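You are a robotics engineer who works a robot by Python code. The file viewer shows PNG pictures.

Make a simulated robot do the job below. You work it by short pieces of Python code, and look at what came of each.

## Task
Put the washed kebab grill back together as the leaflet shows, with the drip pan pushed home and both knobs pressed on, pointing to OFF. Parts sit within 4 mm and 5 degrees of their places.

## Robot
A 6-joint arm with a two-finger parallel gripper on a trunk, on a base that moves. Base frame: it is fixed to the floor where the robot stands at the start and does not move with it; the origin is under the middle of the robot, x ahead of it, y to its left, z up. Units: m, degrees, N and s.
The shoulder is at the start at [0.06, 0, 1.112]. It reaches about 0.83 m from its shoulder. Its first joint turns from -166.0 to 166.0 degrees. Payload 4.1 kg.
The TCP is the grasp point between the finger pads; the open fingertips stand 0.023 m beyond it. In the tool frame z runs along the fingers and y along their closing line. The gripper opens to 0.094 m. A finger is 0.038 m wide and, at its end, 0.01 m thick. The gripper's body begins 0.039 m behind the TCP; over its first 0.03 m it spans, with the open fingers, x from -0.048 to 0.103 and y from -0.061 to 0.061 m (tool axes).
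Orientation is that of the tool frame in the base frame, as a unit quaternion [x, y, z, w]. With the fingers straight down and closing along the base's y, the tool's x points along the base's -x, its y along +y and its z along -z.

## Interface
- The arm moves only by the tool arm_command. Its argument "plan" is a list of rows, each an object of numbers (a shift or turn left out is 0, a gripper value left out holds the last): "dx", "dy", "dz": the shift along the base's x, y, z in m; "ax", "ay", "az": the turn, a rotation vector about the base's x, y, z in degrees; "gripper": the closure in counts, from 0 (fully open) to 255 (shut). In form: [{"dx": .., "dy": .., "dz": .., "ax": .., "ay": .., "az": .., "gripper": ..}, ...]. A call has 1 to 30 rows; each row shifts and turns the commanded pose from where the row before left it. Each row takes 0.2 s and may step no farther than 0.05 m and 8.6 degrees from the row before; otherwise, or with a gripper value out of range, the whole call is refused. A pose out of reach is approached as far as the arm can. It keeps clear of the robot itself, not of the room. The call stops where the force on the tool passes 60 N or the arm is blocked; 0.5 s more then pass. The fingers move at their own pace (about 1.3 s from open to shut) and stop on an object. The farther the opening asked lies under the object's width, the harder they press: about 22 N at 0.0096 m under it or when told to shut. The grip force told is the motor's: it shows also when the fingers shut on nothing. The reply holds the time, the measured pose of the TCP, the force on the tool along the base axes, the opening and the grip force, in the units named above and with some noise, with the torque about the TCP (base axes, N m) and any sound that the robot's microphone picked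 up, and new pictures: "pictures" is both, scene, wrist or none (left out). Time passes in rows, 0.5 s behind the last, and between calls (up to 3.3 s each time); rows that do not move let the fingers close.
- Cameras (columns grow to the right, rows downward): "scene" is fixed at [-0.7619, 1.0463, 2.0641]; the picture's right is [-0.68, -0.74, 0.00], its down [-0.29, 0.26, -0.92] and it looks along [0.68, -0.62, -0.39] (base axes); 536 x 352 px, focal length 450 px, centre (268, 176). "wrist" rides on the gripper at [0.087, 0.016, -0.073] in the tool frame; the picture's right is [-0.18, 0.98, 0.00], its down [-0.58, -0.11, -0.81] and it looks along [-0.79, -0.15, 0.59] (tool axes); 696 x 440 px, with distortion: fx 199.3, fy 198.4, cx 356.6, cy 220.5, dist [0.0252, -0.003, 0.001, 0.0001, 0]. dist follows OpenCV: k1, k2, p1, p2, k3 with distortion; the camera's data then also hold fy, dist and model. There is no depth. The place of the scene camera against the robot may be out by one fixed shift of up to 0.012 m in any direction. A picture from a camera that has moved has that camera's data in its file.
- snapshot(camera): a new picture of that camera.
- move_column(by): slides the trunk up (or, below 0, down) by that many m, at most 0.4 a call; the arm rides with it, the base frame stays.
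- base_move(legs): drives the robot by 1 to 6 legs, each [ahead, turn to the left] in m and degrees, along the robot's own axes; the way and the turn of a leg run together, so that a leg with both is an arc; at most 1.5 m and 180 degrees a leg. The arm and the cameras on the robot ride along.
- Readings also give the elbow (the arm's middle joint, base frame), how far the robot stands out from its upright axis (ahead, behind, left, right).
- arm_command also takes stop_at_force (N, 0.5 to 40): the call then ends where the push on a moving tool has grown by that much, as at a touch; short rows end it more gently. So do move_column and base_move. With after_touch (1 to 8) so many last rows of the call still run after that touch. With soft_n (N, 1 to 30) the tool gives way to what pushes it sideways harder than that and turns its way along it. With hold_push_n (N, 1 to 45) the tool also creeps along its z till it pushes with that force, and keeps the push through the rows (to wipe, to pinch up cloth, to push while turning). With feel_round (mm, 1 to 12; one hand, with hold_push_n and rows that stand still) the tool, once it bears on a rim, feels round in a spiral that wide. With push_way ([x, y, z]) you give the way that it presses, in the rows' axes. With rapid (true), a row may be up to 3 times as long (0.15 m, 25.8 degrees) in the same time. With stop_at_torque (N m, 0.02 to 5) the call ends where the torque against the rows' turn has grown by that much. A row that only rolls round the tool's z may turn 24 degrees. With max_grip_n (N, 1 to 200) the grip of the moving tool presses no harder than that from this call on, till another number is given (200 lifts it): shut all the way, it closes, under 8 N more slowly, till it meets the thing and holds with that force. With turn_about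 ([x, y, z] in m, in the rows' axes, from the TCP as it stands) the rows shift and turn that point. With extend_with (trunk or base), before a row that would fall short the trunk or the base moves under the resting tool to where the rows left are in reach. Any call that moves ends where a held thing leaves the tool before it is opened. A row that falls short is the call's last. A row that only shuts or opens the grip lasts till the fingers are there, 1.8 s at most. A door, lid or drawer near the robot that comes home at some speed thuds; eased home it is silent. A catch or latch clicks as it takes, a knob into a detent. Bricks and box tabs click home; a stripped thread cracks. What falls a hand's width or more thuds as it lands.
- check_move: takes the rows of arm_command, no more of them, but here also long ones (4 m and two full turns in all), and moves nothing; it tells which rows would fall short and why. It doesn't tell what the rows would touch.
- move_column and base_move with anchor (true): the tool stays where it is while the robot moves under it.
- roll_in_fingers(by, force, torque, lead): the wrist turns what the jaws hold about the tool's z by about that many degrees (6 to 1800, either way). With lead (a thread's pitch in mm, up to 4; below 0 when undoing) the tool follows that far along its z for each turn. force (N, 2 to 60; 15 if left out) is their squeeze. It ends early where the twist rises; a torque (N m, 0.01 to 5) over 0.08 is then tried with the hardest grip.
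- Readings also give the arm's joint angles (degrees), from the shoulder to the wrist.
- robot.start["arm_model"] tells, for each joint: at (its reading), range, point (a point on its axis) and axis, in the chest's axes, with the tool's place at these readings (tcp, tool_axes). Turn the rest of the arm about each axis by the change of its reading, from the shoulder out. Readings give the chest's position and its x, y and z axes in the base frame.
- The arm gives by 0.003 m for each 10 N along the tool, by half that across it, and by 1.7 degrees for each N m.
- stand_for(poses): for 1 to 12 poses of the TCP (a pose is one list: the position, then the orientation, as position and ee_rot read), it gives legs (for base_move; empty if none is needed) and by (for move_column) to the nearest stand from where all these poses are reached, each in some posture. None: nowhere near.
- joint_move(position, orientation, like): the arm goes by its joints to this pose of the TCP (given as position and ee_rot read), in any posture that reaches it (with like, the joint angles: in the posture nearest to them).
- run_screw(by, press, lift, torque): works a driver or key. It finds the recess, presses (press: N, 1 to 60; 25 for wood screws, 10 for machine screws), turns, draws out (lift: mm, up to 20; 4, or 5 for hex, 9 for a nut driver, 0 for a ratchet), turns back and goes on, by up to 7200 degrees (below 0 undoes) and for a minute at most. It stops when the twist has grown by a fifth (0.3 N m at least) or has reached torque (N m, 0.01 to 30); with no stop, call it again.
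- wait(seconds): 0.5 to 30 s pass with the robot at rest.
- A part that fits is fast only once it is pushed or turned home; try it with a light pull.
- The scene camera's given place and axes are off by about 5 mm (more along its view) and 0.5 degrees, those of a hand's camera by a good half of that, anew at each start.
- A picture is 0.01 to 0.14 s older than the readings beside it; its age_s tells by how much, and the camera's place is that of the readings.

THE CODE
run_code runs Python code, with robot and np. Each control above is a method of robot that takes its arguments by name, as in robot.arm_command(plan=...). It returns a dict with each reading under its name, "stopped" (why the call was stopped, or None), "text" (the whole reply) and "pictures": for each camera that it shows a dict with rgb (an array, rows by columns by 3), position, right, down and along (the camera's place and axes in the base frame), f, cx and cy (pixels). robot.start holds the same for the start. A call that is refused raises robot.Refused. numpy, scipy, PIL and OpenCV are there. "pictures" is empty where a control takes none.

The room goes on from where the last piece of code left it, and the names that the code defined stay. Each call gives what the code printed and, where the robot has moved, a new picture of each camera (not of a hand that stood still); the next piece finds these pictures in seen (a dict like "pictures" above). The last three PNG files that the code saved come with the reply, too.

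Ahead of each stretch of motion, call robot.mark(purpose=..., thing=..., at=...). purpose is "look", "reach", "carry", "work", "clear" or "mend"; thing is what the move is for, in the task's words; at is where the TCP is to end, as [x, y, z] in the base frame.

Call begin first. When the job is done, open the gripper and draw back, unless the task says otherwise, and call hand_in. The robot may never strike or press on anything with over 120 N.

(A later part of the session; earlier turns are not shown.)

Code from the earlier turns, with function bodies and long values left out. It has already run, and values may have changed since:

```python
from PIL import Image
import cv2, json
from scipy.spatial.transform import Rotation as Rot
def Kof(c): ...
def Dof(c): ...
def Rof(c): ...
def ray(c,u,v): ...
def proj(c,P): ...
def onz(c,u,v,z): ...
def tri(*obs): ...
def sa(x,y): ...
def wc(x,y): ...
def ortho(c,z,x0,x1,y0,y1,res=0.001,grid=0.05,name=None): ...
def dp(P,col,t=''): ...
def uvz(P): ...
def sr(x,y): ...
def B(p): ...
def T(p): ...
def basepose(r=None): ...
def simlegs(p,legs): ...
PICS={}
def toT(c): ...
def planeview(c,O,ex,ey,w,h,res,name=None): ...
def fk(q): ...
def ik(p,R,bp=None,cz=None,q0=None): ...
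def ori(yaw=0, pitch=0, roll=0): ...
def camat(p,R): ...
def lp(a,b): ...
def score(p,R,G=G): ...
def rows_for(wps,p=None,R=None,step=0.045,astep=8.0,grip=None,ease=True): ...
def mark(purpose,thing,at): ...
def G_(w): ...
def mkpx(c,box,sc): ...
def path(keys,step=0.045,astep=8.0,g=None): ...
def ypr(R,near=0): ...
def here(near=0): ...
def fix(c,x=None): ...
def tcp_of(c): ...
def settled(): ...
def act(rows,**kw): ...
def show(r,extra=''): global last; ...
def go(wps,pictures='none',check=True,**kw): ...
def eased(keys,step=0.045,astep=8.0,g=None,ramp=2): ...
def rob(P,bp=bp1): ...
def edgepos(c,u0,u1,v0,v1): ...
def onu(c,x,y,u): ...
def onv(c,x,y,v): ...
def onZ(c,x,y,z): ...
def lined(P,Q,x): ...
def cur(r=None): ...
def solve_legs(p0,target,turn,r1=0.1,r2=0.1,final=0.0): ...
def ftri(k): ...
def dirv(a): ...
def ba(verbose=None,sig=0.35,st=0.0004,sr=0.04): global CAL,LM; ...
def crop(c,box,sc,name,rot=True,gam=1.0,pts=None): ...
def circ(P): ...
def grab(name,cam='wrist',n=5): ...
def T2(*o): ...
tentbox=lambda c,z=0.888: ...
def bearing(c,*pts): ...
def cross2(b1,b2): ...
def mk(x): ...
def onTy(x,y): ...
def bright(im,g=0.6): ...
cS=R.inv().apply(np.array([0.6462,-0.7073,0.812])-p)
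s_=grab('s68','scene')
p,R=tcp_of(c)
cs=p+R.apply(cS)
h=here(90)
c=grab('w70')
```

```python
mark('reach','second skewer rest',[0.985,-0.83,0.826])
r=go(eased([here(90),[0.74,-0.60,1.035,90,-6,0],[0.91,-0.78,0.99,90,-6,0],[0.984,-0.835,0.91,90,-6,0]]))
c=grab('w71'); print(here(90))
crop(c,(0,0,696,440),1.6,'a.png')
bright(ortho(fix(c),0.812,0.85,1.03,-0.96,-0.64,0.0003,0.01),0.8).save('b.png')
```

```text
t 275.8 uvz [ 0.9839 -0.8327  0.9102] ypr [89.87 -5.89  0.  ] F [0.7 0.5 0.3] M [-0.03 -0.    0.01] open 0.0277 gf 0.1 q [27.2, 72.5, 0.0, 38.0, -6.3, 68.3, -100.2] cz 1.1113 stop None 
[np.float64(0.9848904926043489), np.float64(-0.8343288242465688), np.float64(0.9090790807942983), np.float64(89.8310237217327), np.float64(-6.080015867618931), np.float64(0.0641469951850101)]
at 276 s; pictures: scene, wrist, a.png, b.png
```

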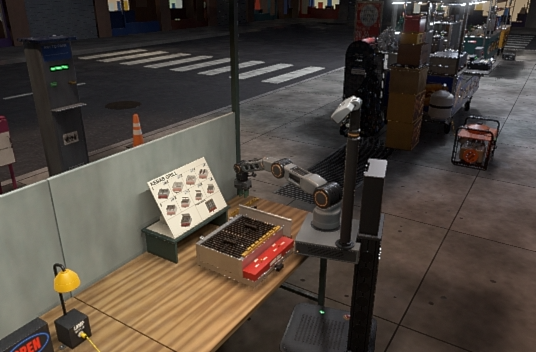

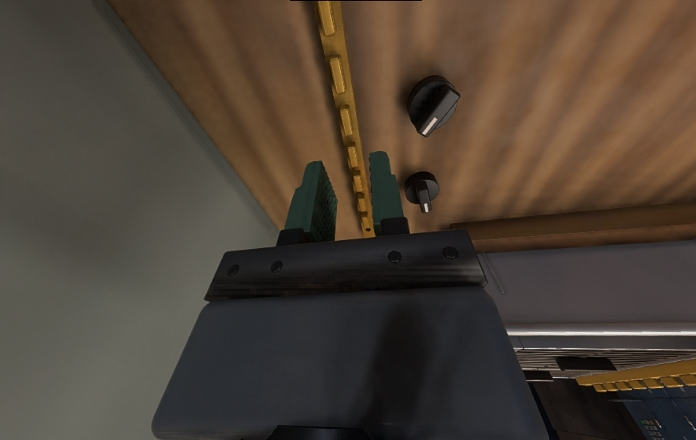

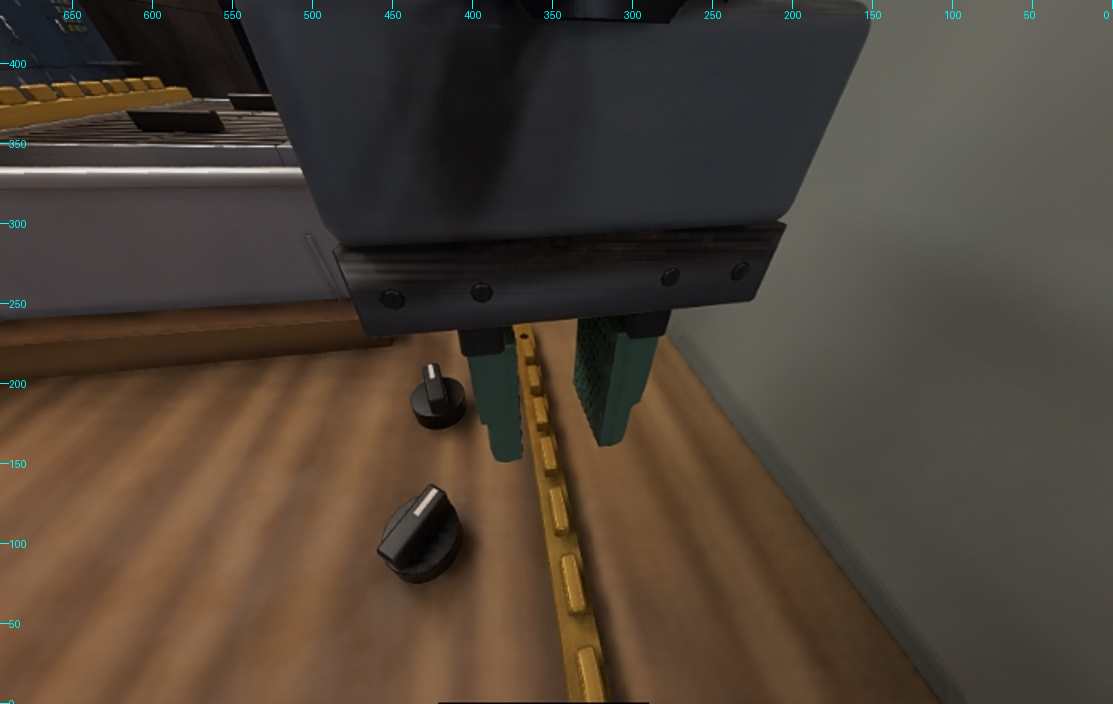

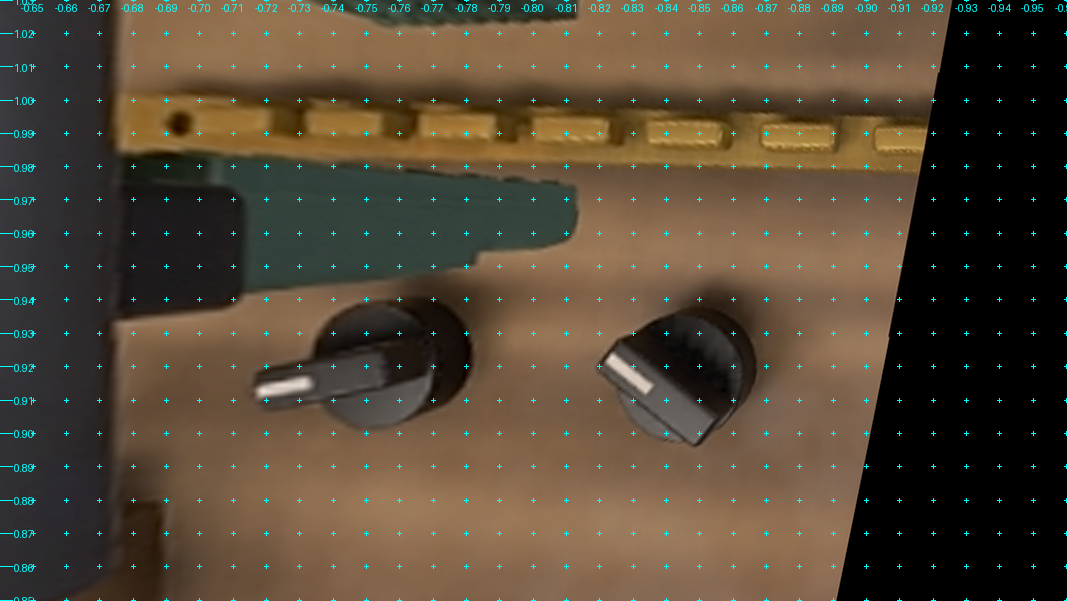

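```python
print(ik([0.9892,-0.8313,0.8255],ori(88.5,-6,0)))
mark('reach','second skewer rest',[0.9892,-0.8313,0.8255])
r=go(eased([here(90),[0.9888,-0.8315,0.87,88.6,-6,0],[0.9892,-0.8313,0.842,88.5,-6,0]],step=0.025,ramp=1))
c=grab('w72'); print(here(90))
bright(ortho(fix(c),0.812,0.955,1.02,-0.93,-0.74,0.00016,0.01),0.8).save('b.png')
```

```text
(array([ 26.9,  88.1,   0. ,  22.3,  -6.3,  68.5, -98.5]), 0.0)
t 277.0 uvz [ 0.9906 -0.8297  0.8449] ypr [88.82 -6.13  0.06] F [0.6 0.3 0.8] M [0. 0. 0.] open 0.0277 gf 0.2 q [26.7, 84.2, 0.0, 26.5, -6.3, 68.2, -98.7] cz 1.1113 stop None 
[np.float64(0.9898174917885534), np.float64(-0.8299020664791815), np.float64(0.8447215601057958), np.float64(88.96602654164819), np.float64(-6.035585009076569), np.float64(0.12922094272028714)]
at 277 s; pictures: scene, wrist, b.png
```

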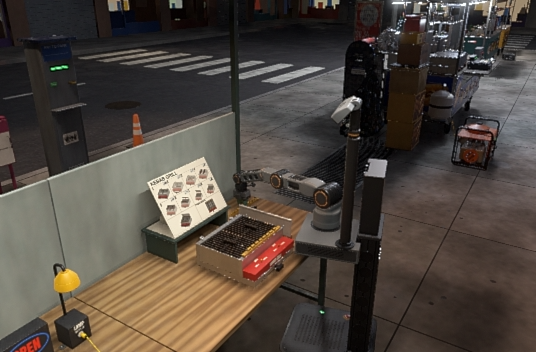

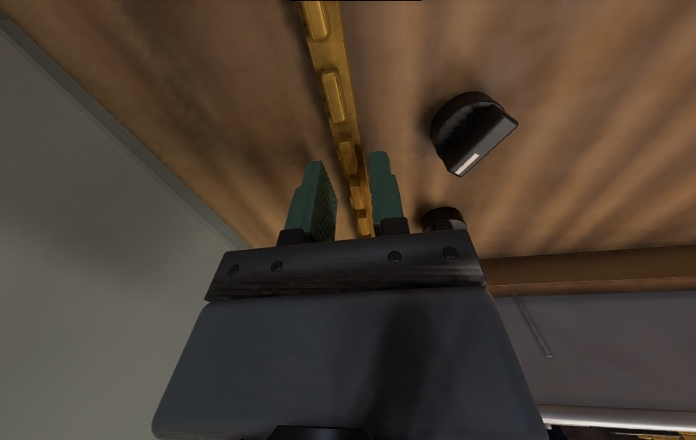

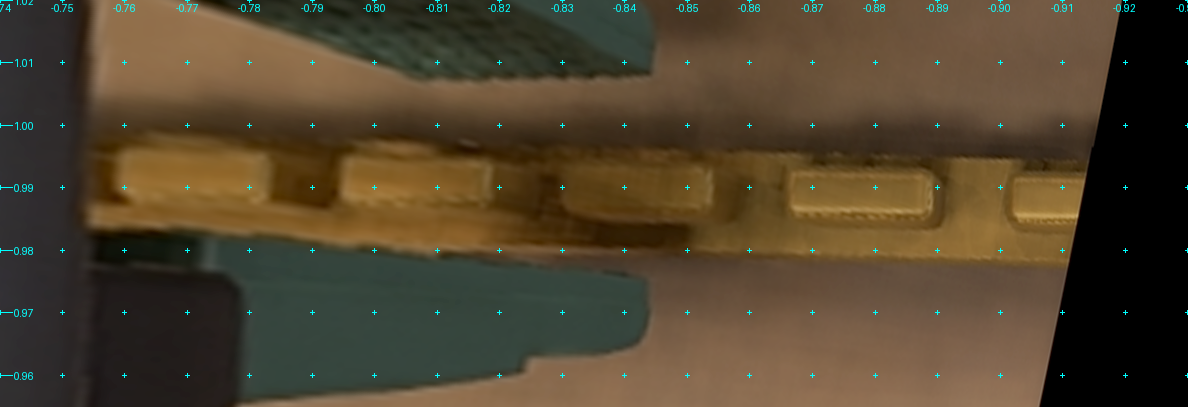

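```python
r=act([dict(u=-0.0013,z=-0.005,rot=[0,0,-0.4]),dict(z=-0.005),dict(z=-0.005),dict(z=-0.0038)],stop_at_force=6)
h=here(90); print(h)
if h[2]<0.8275:
    r=act([dict(g=255)])
c=grab('w73'); print(here(90))
bright(ortho(fix(c),0.812,0.96,1.02,-0.92,-0.78,0.00012,0.01),0.7).save('b.png')
```

```text
t 278.1 uvz [ 0.988  -0.8278  0.8263] ypr [88.41 -6.03  0.11] F [ 0.2 -0.8  0.6] M [-0.02 -0.    0.03] open 0.0277 gf 0.0 q [26.7, 86.8, 0.0, 24.8, -6.4, 67.5, -98.1] cz 1.1113 stop None 
[np.float64(0.9897379371397738), np.float64(-0.828126830376499), np.float64(0.8257652036552888), np.float64(88.46936244477908), np.float64(-6.096130854665377), np.float64(0.03533897651933482)]
t 278.9 uvz [ 0.988  -0.8277  0.8264] ypr [88.41 -6.03  0.11] F [0.2 0.9 0.1] M [-0.02 -0.02 -0.02] open 0.0157 gf 22.2 q [26.7, 86.8, 0.0, 24.8, -6.4, 67.5, -98.1] cz 1.1113 stop None 
   >> mean force: [0.49, 0.08, 0.22]
[np.float64(0.9897685285029025), np.float64(-0.8281282488246009), np.float64(0.825870805032163), np.float64(88.46224653899226), np.float64(-6.09546231708289), np.float64(0.019049933498305645)]
at 279 s; pictures: scene, wrist, b.png
```

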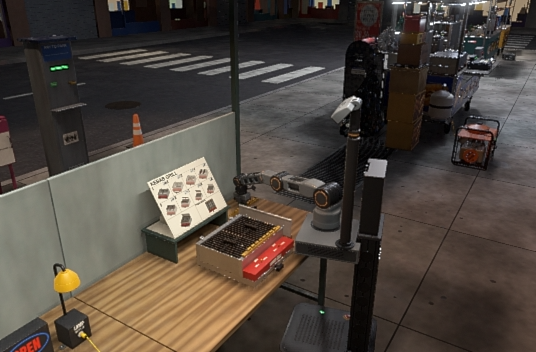

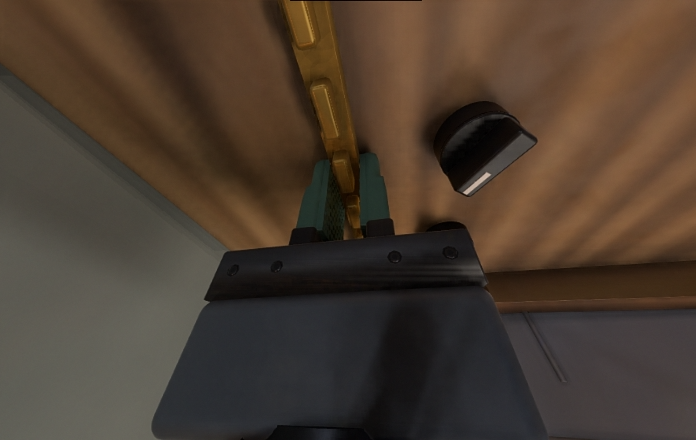

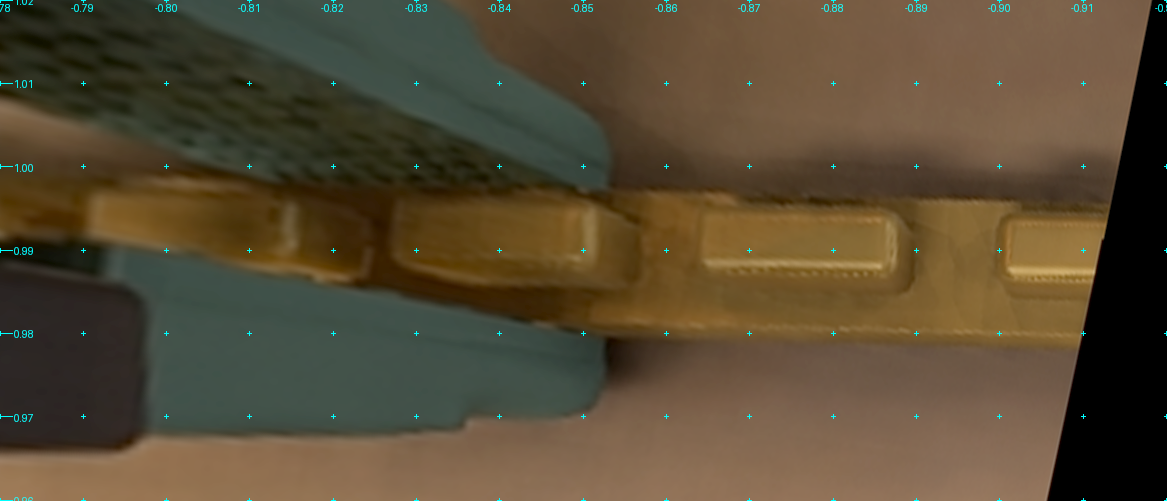

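```python
p,R=tcp_of(PICS['w73'])
cS=R.inv().apply(np.array([0.9897,-0.830,0.812])-p); RpS=Rot.from_euler('z',-88.5,degrees=True)*R
print(cS,ypr(RpS))
midB=np.array([0.810,-0.3707])
RtB=Rot.from_euler('z',89.4,degrees=True)*RpS
ptB=np.r_[midB,0.9345+0.012]-RtB.apply(cS); y1=ypr(RtB); print(ptB,y1)
mark('carry','second skewer rest',ptB)
h=here(90); y0=h[3:]
r=go(eased([h,[0.987,-0.828,0.87]+y0,[0.955,-0.825,0.96]+y0,[0.895,-0.77,1.015]+y1,[0.857,-0.62,1.02]+y1,[0.85,-0.45,1.005]+y1],ramp=3))
c=grab('w74'); print(here(90))
crop(c,(0,0,696,440),1.6,'a.png')
bright(ortho(fix(c),0.9345,0.77,0.86,-0.54,-0.42,0.0001,0.01),0.8).save('b.png')
bright(ortho(fix(c),0.931,0.70,0.86,-0.54,-0.30,0.0002,0.01),0.6).save('c.png');print(fix(c)['position'])
```

```text
[0.0004 0.     0.014 ] [np.float64(-0.03775346100778505), np.float64(-6.095462317082852), np.float64(0.01904993349829216)]
[ 0.81   -0.3688  0.9604] [np.float64(89.36224653899222), np.float64(-6.095462317082864), np.float64(0.019049933498292922)]
t 282.5 uvz [ 0.85   -0.4512  1.0026] ypr [89.46 -5.96  0.07] F [ 0.3  1.1 -3.3] M [-0.02 -0.02  0.03] open 0.0157 gf 22.7 q [-12.0, 42.0, 0.0, 78.4, -6.0, 62.6, -59.9] cz 1.1113 stop None 
[np.float64(0.8489708920835349), np.float64(-0.45090946299458207), np.float64(1.0029531938131713), np.float64(89.40428659305142), np.float64(-6.144321247701076), np.float64(0.19585665234958374)]
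[ 0.8278 -0.531   1.0906]
at 283 s; pictures: scene, wrist, a.png, b.png, c.png
```

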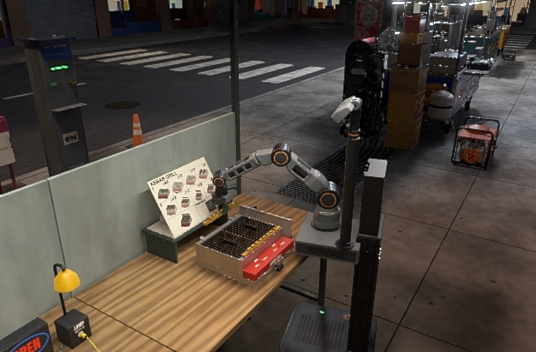

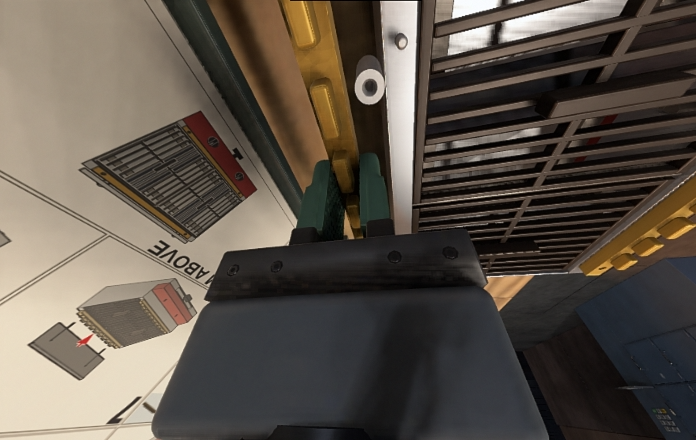

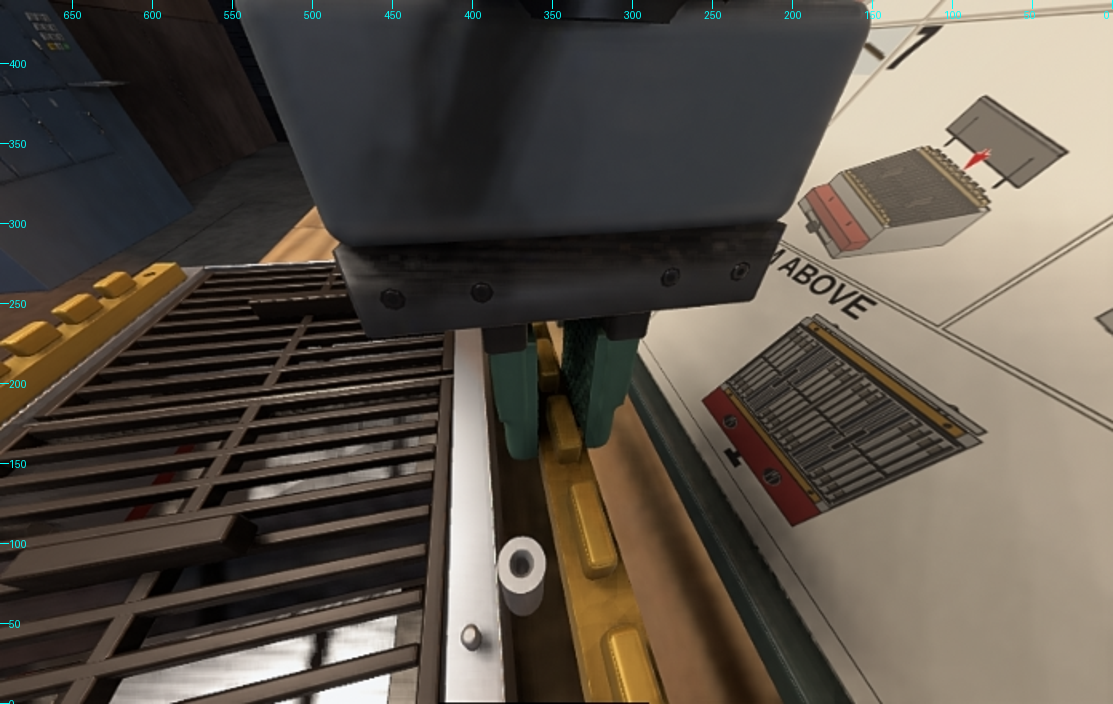

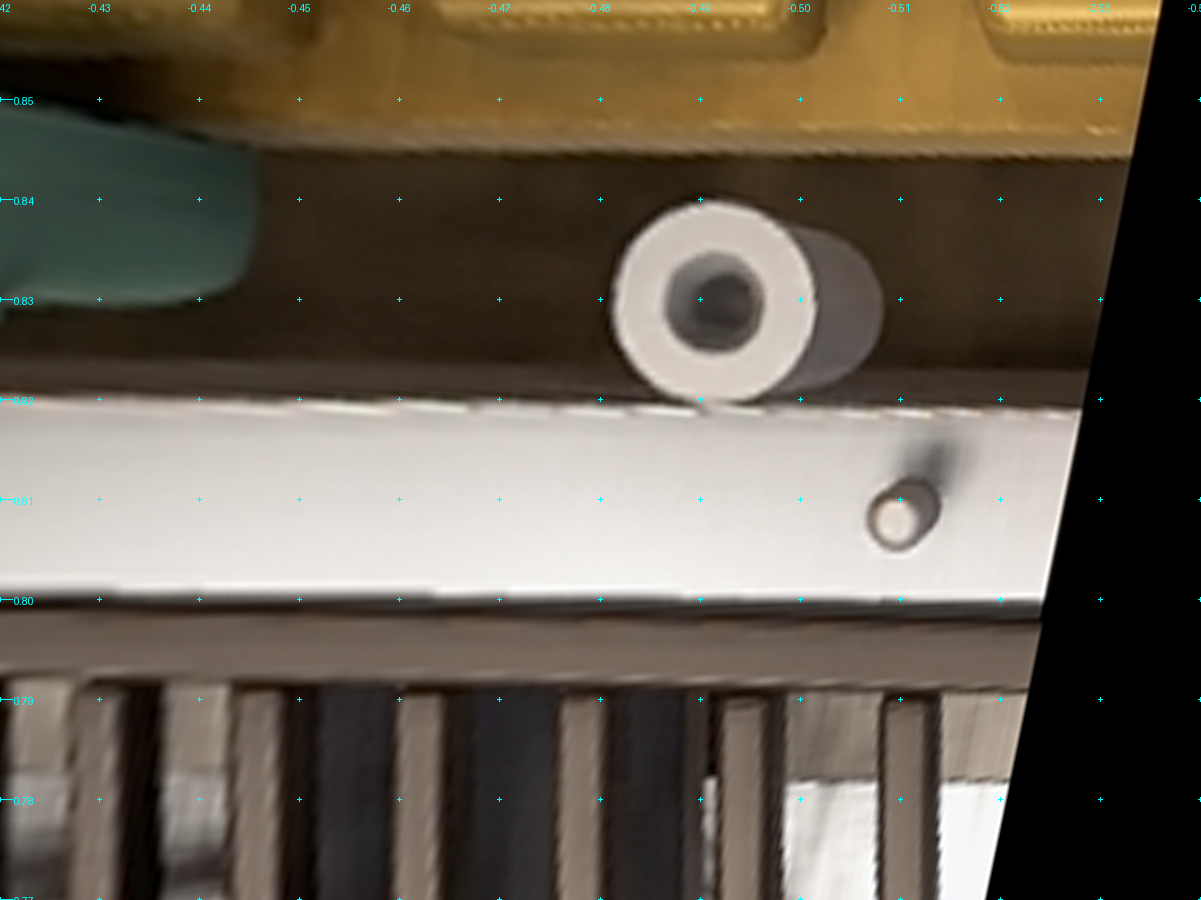

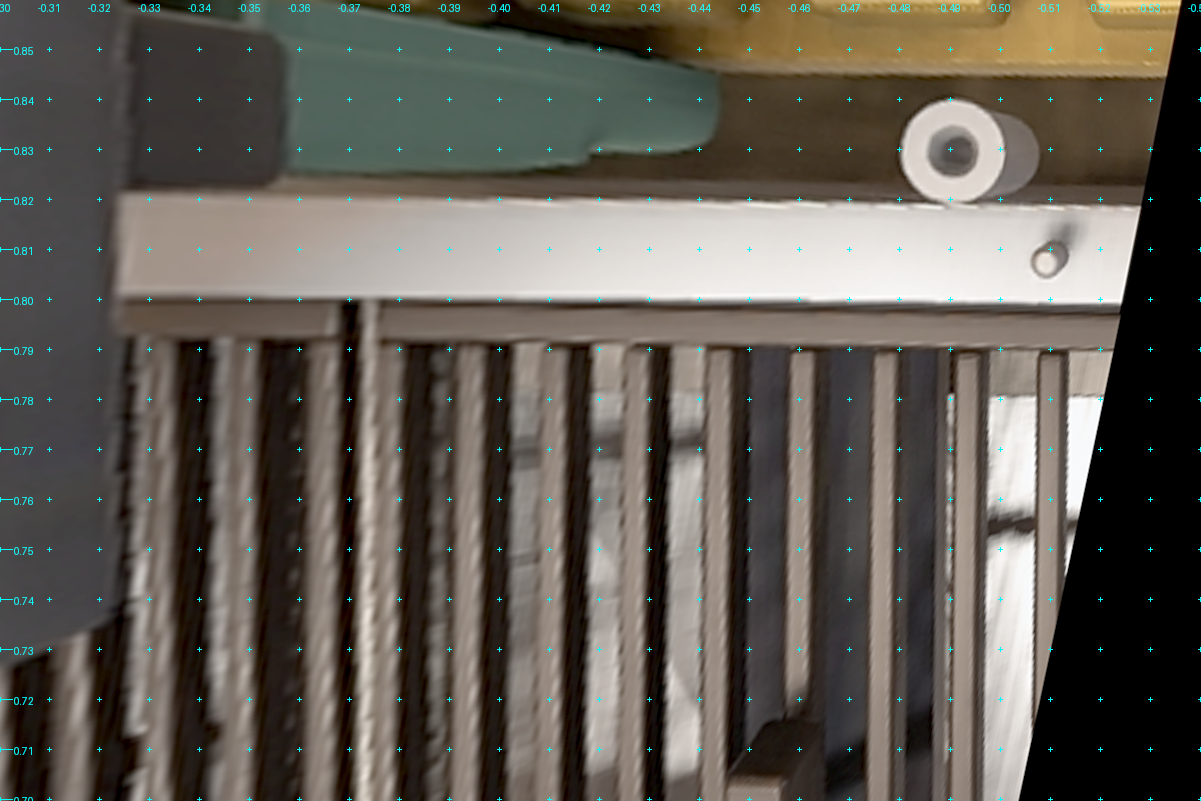

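```python
midB=np.array([0.8109,-0.3707])
ptB=np.r_[midB,0.9345+0.012]-RtB.apply(cS)
r=go(eased([here(90),[0.818,-0.388,0.99]+y1,list(ptB+[0,0,0.0145])+y1],step=0.035))
c=grab('w75'); p,R=tcp_of(c); cs=p+R.apply(cS); print(here(90),cs,fix(c)['position'])
A=bright(ortho(fix(c),0.9345,0.775,0.835,-0.46,-0.34,0.0001,0.01),0.7)
Bq=bright(ortho(fix(c),cs[2],0.775,0.835,-0.46,-0.34,0.0001,0.01),0.7)
Image.fromarray(np.vstack([np.asarray(A),np.asarray(Bq)])).save('a.png')
def leaf(c,v0,v1,s0,s1,res,name):
    o=np.array([0.94,0,0.94]); d=np.array([0.145,0,0.26]); d/=np.linalg.norm(d)
    S,V=np.meshgrid(np.arange(s1,s0,-res),np.arange(v1,v0,-res),indexing='ij')
    P=o+S.ravel()[:,None]*d+V.ravel()[:,None]*np.array([0,1,0])
    uv=proj(fix(c),P).astype(np.float32)
    Image.fromarray(cv2.remap(c['rgb'],uv[:,0].reshape(S.shape),uv[:,1].reshape(S.shape),cv2.INTER_CUBIC)).save(name)
leaf(PICS['w74'],-0.56,-0.36,0.0,0.2,0.0002,'b.png')
leaf(PICS['w75'],-0.52,-0.22,0.0,0.2,0.00025,'c.png')
```

```text
t 283.9 uvz [ 0.8111 -0.3667  0.9774] ypr [89.21 -6.01 -0.26] F [ 0.  -0.2 -2.7] M [-0.01  0.01 -0.03] open 0.0157 gf 22.5 q [-21.6, 46.1, 0.0, 75.9, -5.6, 61.5, -50.2] cz 1.1113 stop None 
[np.float64(0.8099051838492695), np.float64(-0.3667702620918511), np.float64(0.9763295185622388), np.float64(89.2743146594572), np.float64(-6.151986290405445), np.float64(-0.10667206643031359)] [ 0.8099 -0.3687  0.9625] [ 0.7882 -0.4468  1.0639]
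at 284 s; pictures: scene, wrist, a.png, b.png, c.png
```

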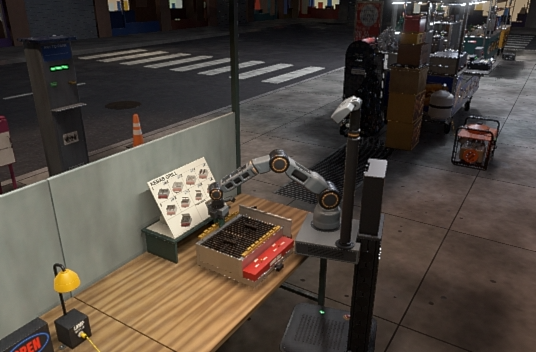

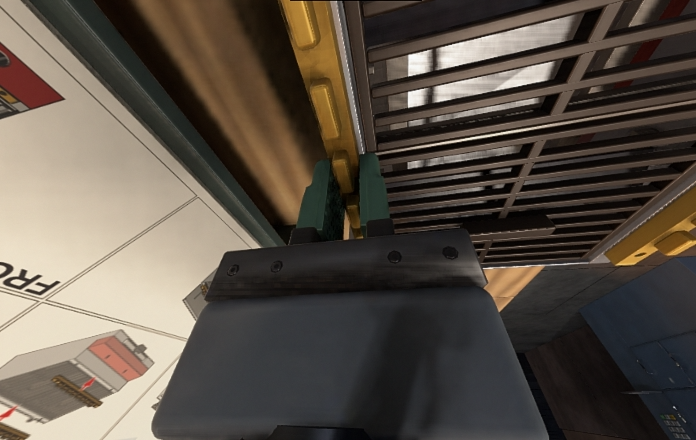

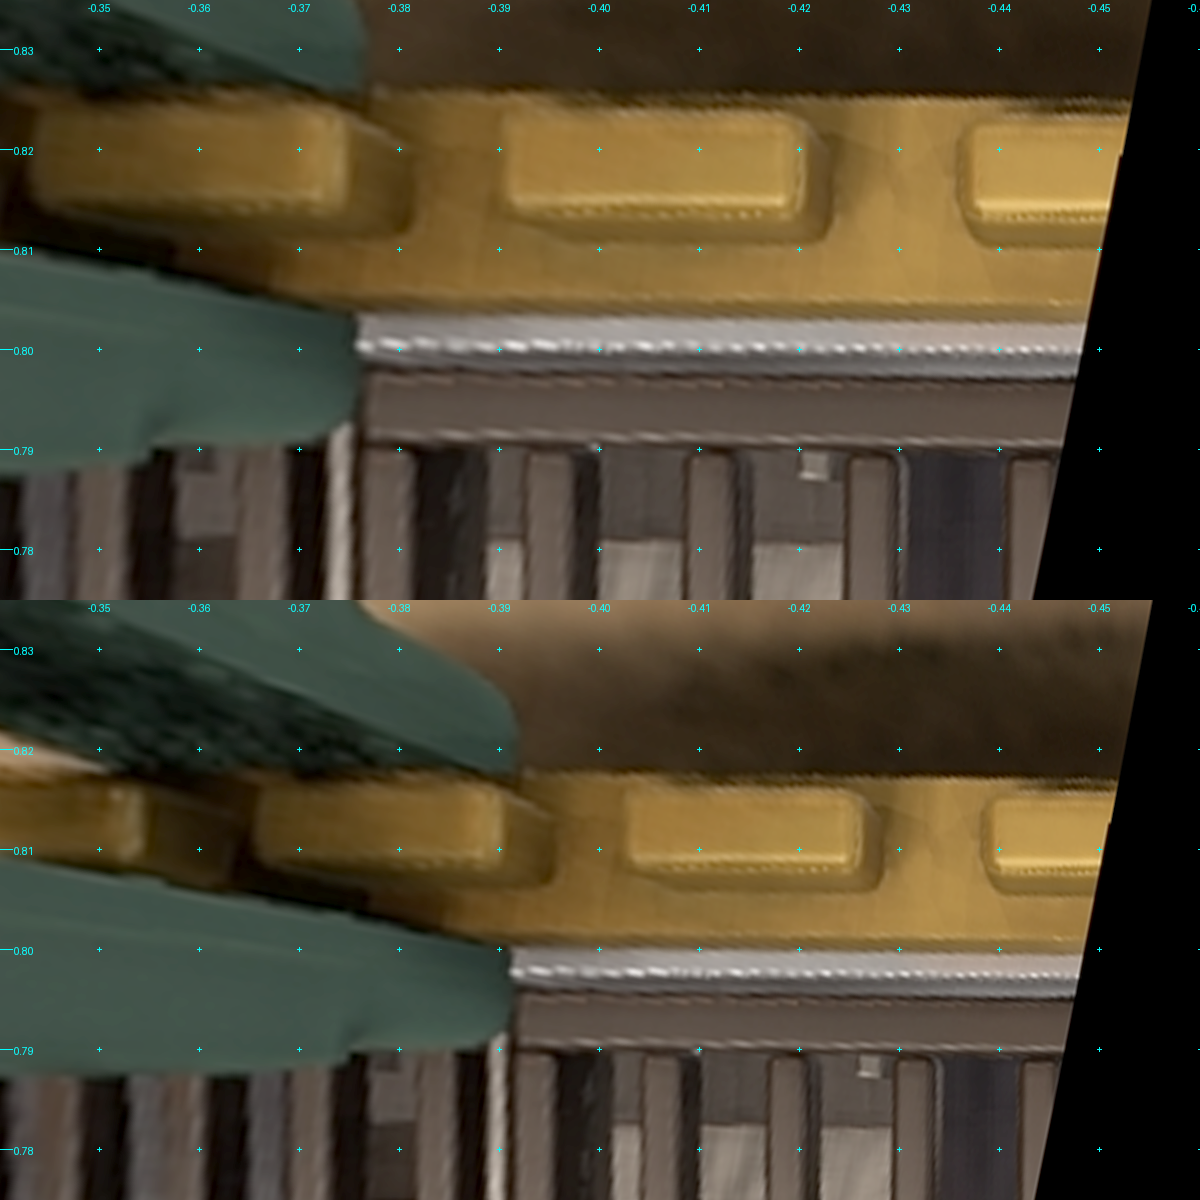

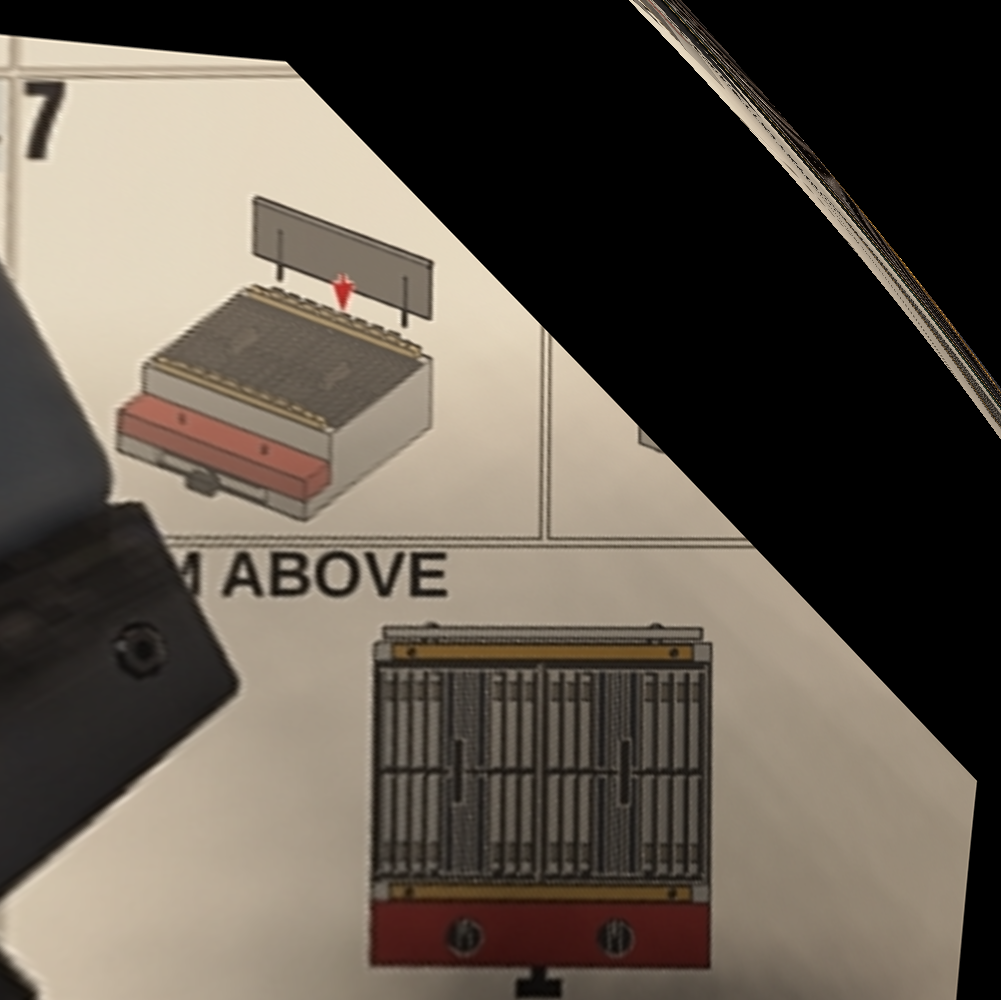

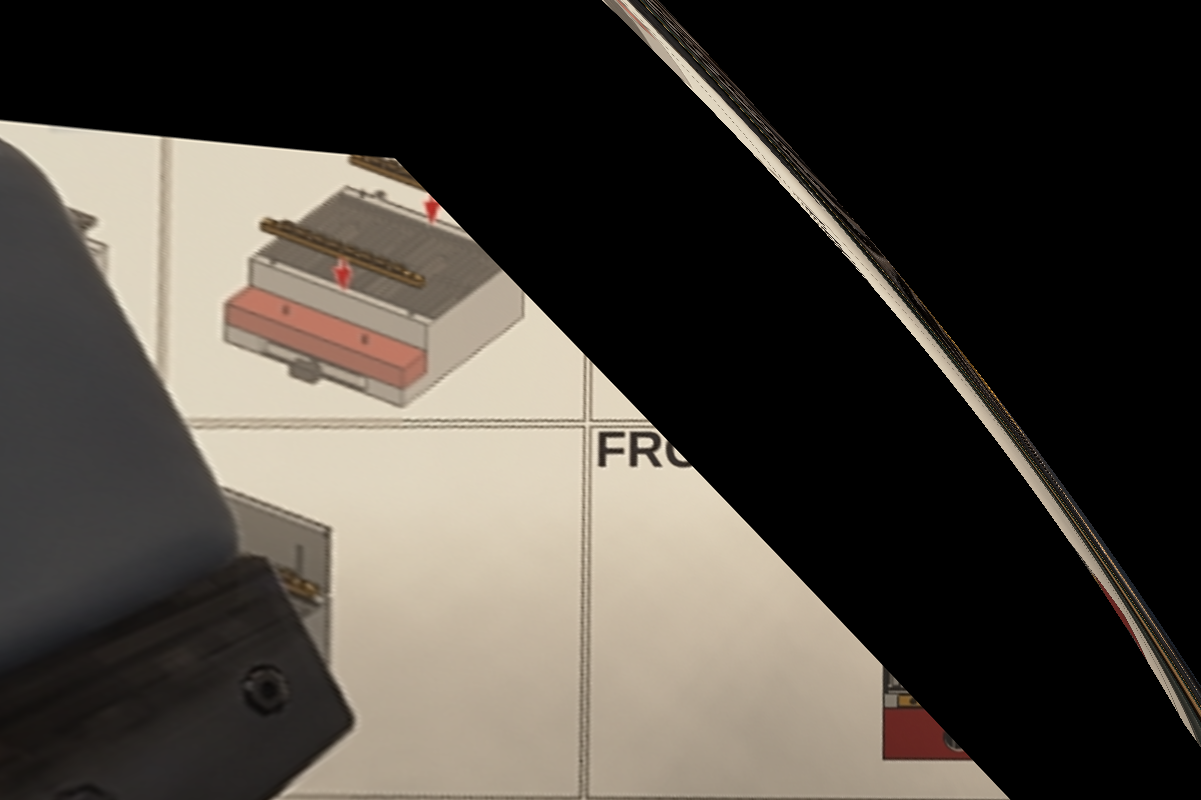

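```python
r=act([dict(v=-0.0014,z=-0.002),dict(z=-0.0018)],stop_at_force=4)
c=grab('w76'); p,R=tcp_of(c); cs=p+R.apply(cS); print(here(90),cs,fix(c)['position'])
def two(c,z1,z2,box,res=0.0001,g=0.7,name='a.png'):
    A=bright(ortho(fix(c),z1,*box,res,0.01),g); Bq=bright(ortho(fix(c),z2,*box,res,0.01),g)
    Image.fromarray(np.vstack([np.asarray(A),np.asarray(Bq)])).save(name)
two(c,0.9345,cs[2],(0.775,0.835,-0.46,-0.34))
```

```text
t 284.6 uvz [ 0.8103 -0.3685  0.9734] ypr [89.28 -6.   -0.26] F [-0.3  1.3 -0.9] M [-0.13 -0.01  0.  ] open 0.0157 gf 21.9 q [-21.5, 46.1, 0.0, 76.6, -5.6, 60.8, -50.3] cz 1.1113 stop None 
[np.float64(0.8103903609983213), np.float64(-0.36766961044747437), np.float64(0.9732888924884263), np.float64(89.22379612207455), np.float64(-6.050136321436992), np.float64(-0.17342535878630203)] [ 0.8104 -0.3695  0.9594] [ 0.7885 -0.4479  1.0607]
at 285 s; pictures: scene, wrist, a.png
```

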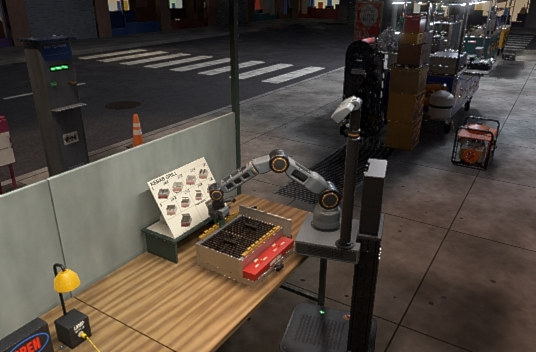

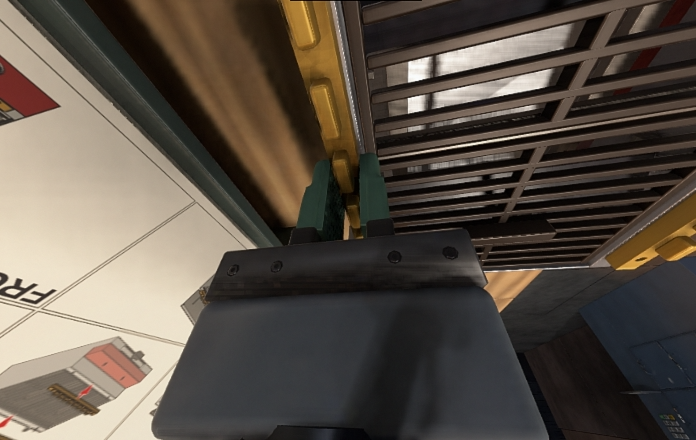

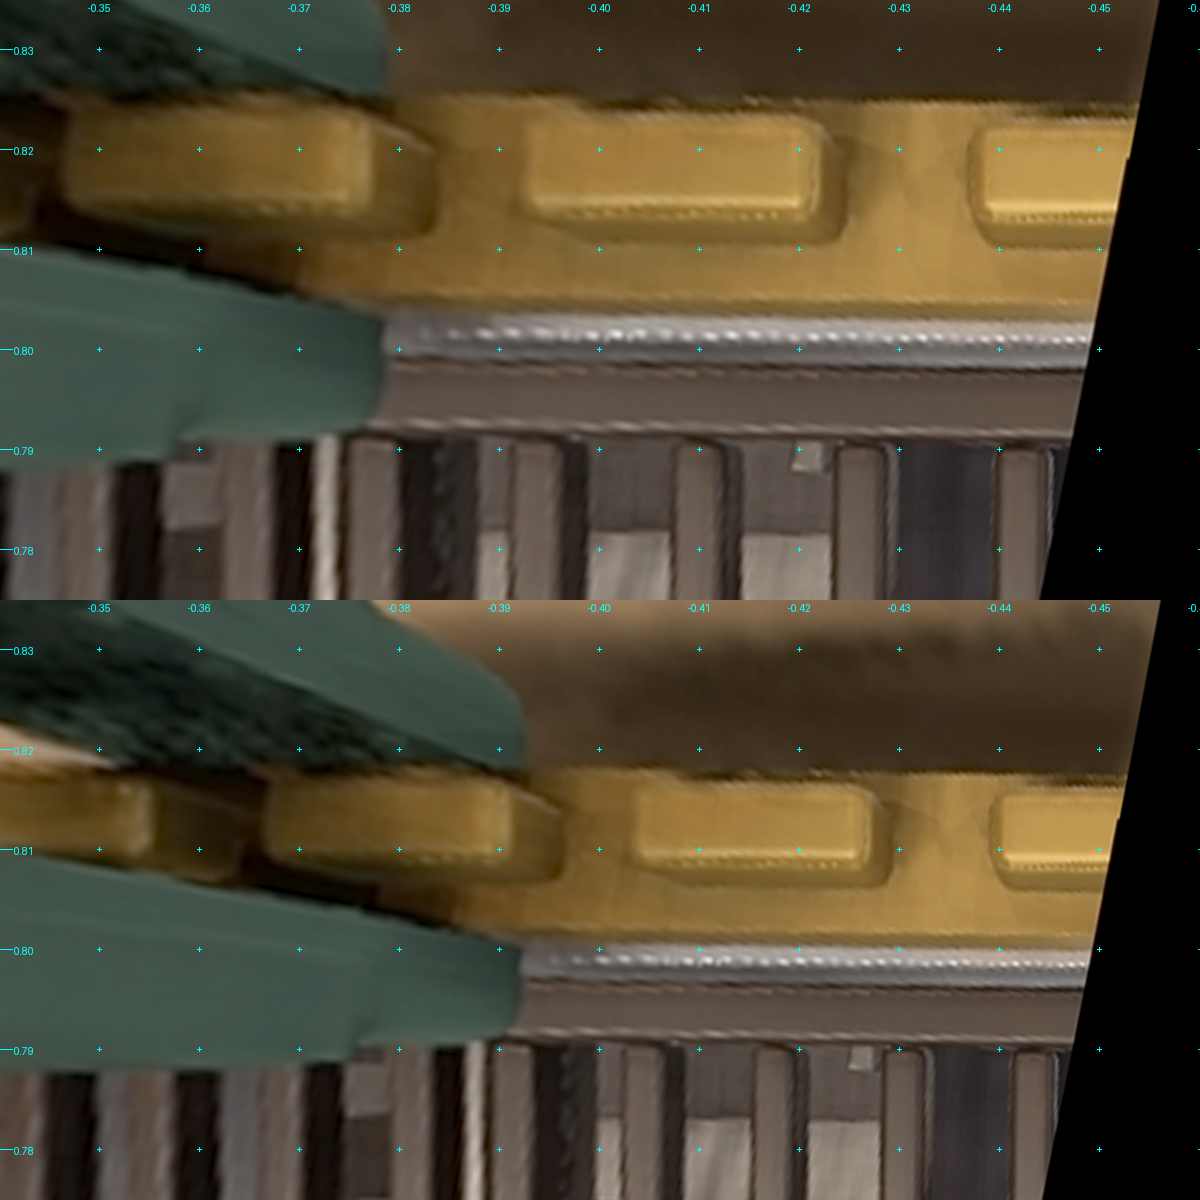

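```python
r=act([dict(u=0.0006,v=0.0007,z=-0.0005)]+[dict(z=-0.002)]*3,stop_at_force=8)
c=grab('w77'); p,R=tcp_of(c); cs=p+R.apply(cS); print(here(90),cs,fix(c)['position'])
two(c,0.9345,cs[2],(0.775,0.835,-0.46,-0.34))
```

```text
t 285.9 uvz [ 0.8126 -0.3681  0.967 ] ypr [89.28 -6.   -0.26] F [-0.6  1.9 -2.3] M [0.02 0.01 0.02] open 0.0157 gf 22.5 q [-21.4, 47.0, 0.0, 76.2, -5.6, 60.3, -50.3] cz 1.1113 stop None 
[np.float64(0.8116233795579213), np.float64(-0.3667234597934348), np.float64(0.9676626446630776), np.float64(89.34949235041259), np.float64(-6.104179723026475), np.float64(0.005789761930164252)] [ 0.8116 -0.3686  0.9538] [ 0.7902 -0.4469  1.0552]
at 286 s; pictures: scene, wrist, a.png
```

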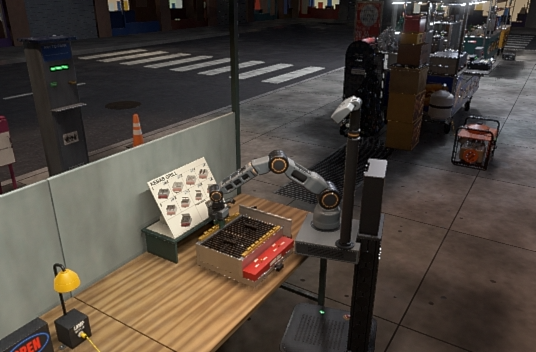

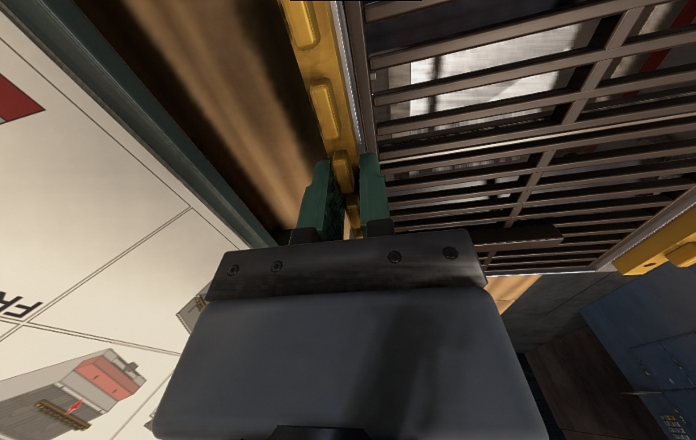

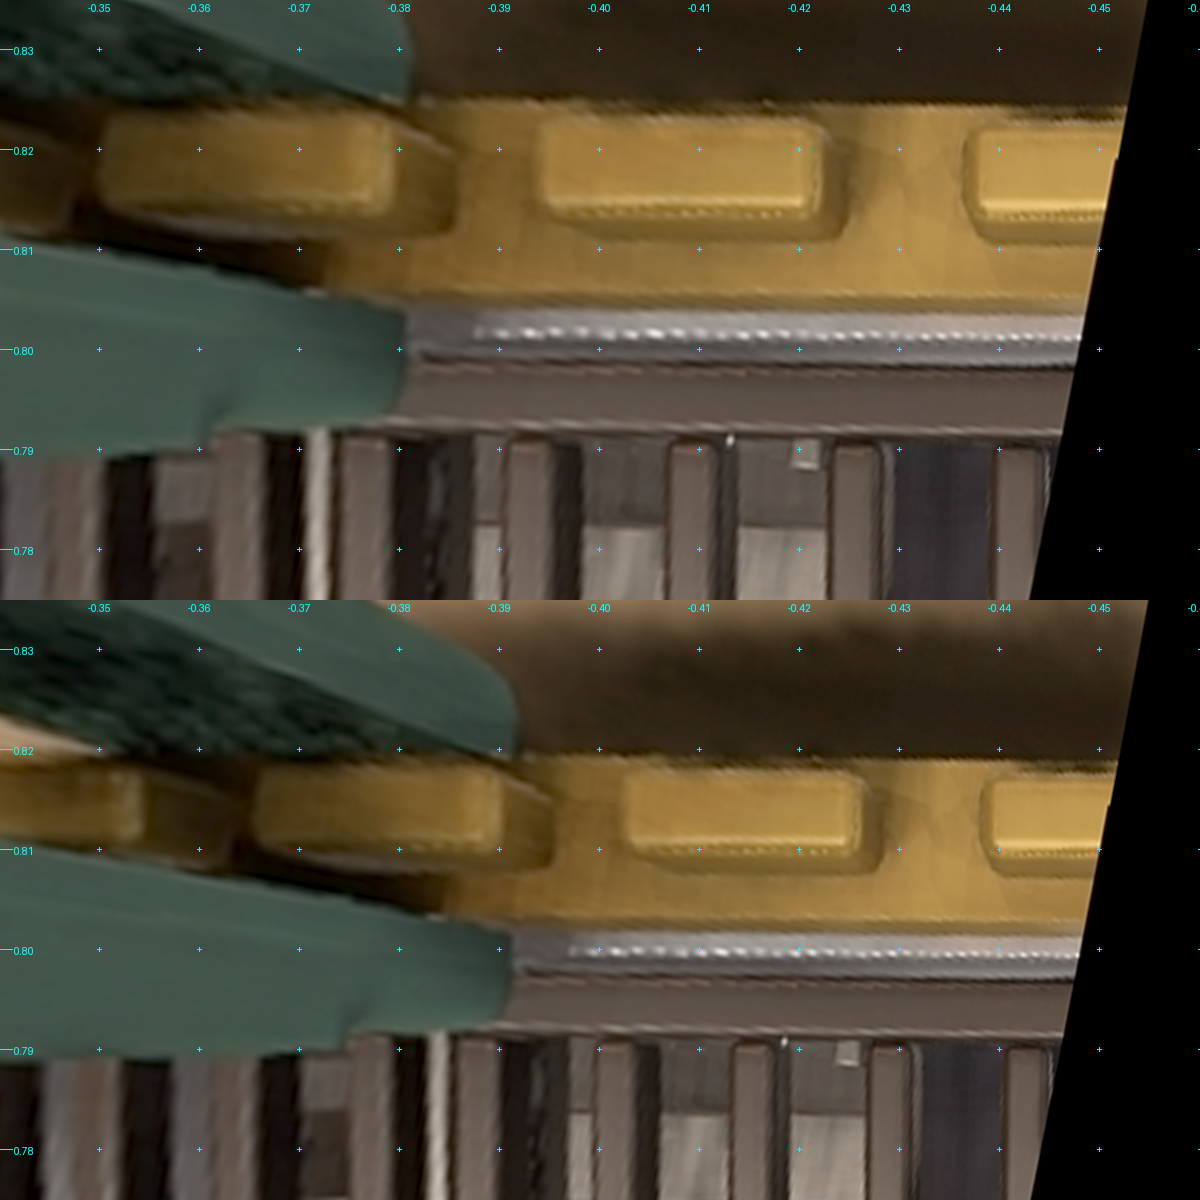

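```python
r=act([dict(v=0.0005,z=-0.002),dict(z=-0.002),dict(z=-0.002),dict(z=-0.0012),dict(),dict()],stop_at_force=9)
c=grab('w78'); p,R=tcp_of(c); cs=p+R.apply(cS); print(here(90),cs)
crop(c,(200,0,520,260),3,'a.png')
```

```text
t 287.3 uvz [ 0.8117 -0.3691  0.9621] ypr [89.28 -6.   -0.26] F [-1.1  2.2  1.6] M [ 0.01  0.04 -0.03] open 0.0157 gf 22.1 q [-21.4, 47.5, 0.0, 76.3, -5.6, 59.7, -50.3] cz 1.1117 stop None 
   >> mean force: [-1.67, 1.89, 1.97]
[np.float64(0.8111467058602255), np.float64(-0.36899723610545443), np.float64(0.9617284038712558), np.float64(89.21779157228373), np.float64(-6.07274264260313), np.float64(-0.07231324987606147)] [ 0.8111 -0.3709  0.9479]
at 287 s; pictures: scene, wrist, a.png
```

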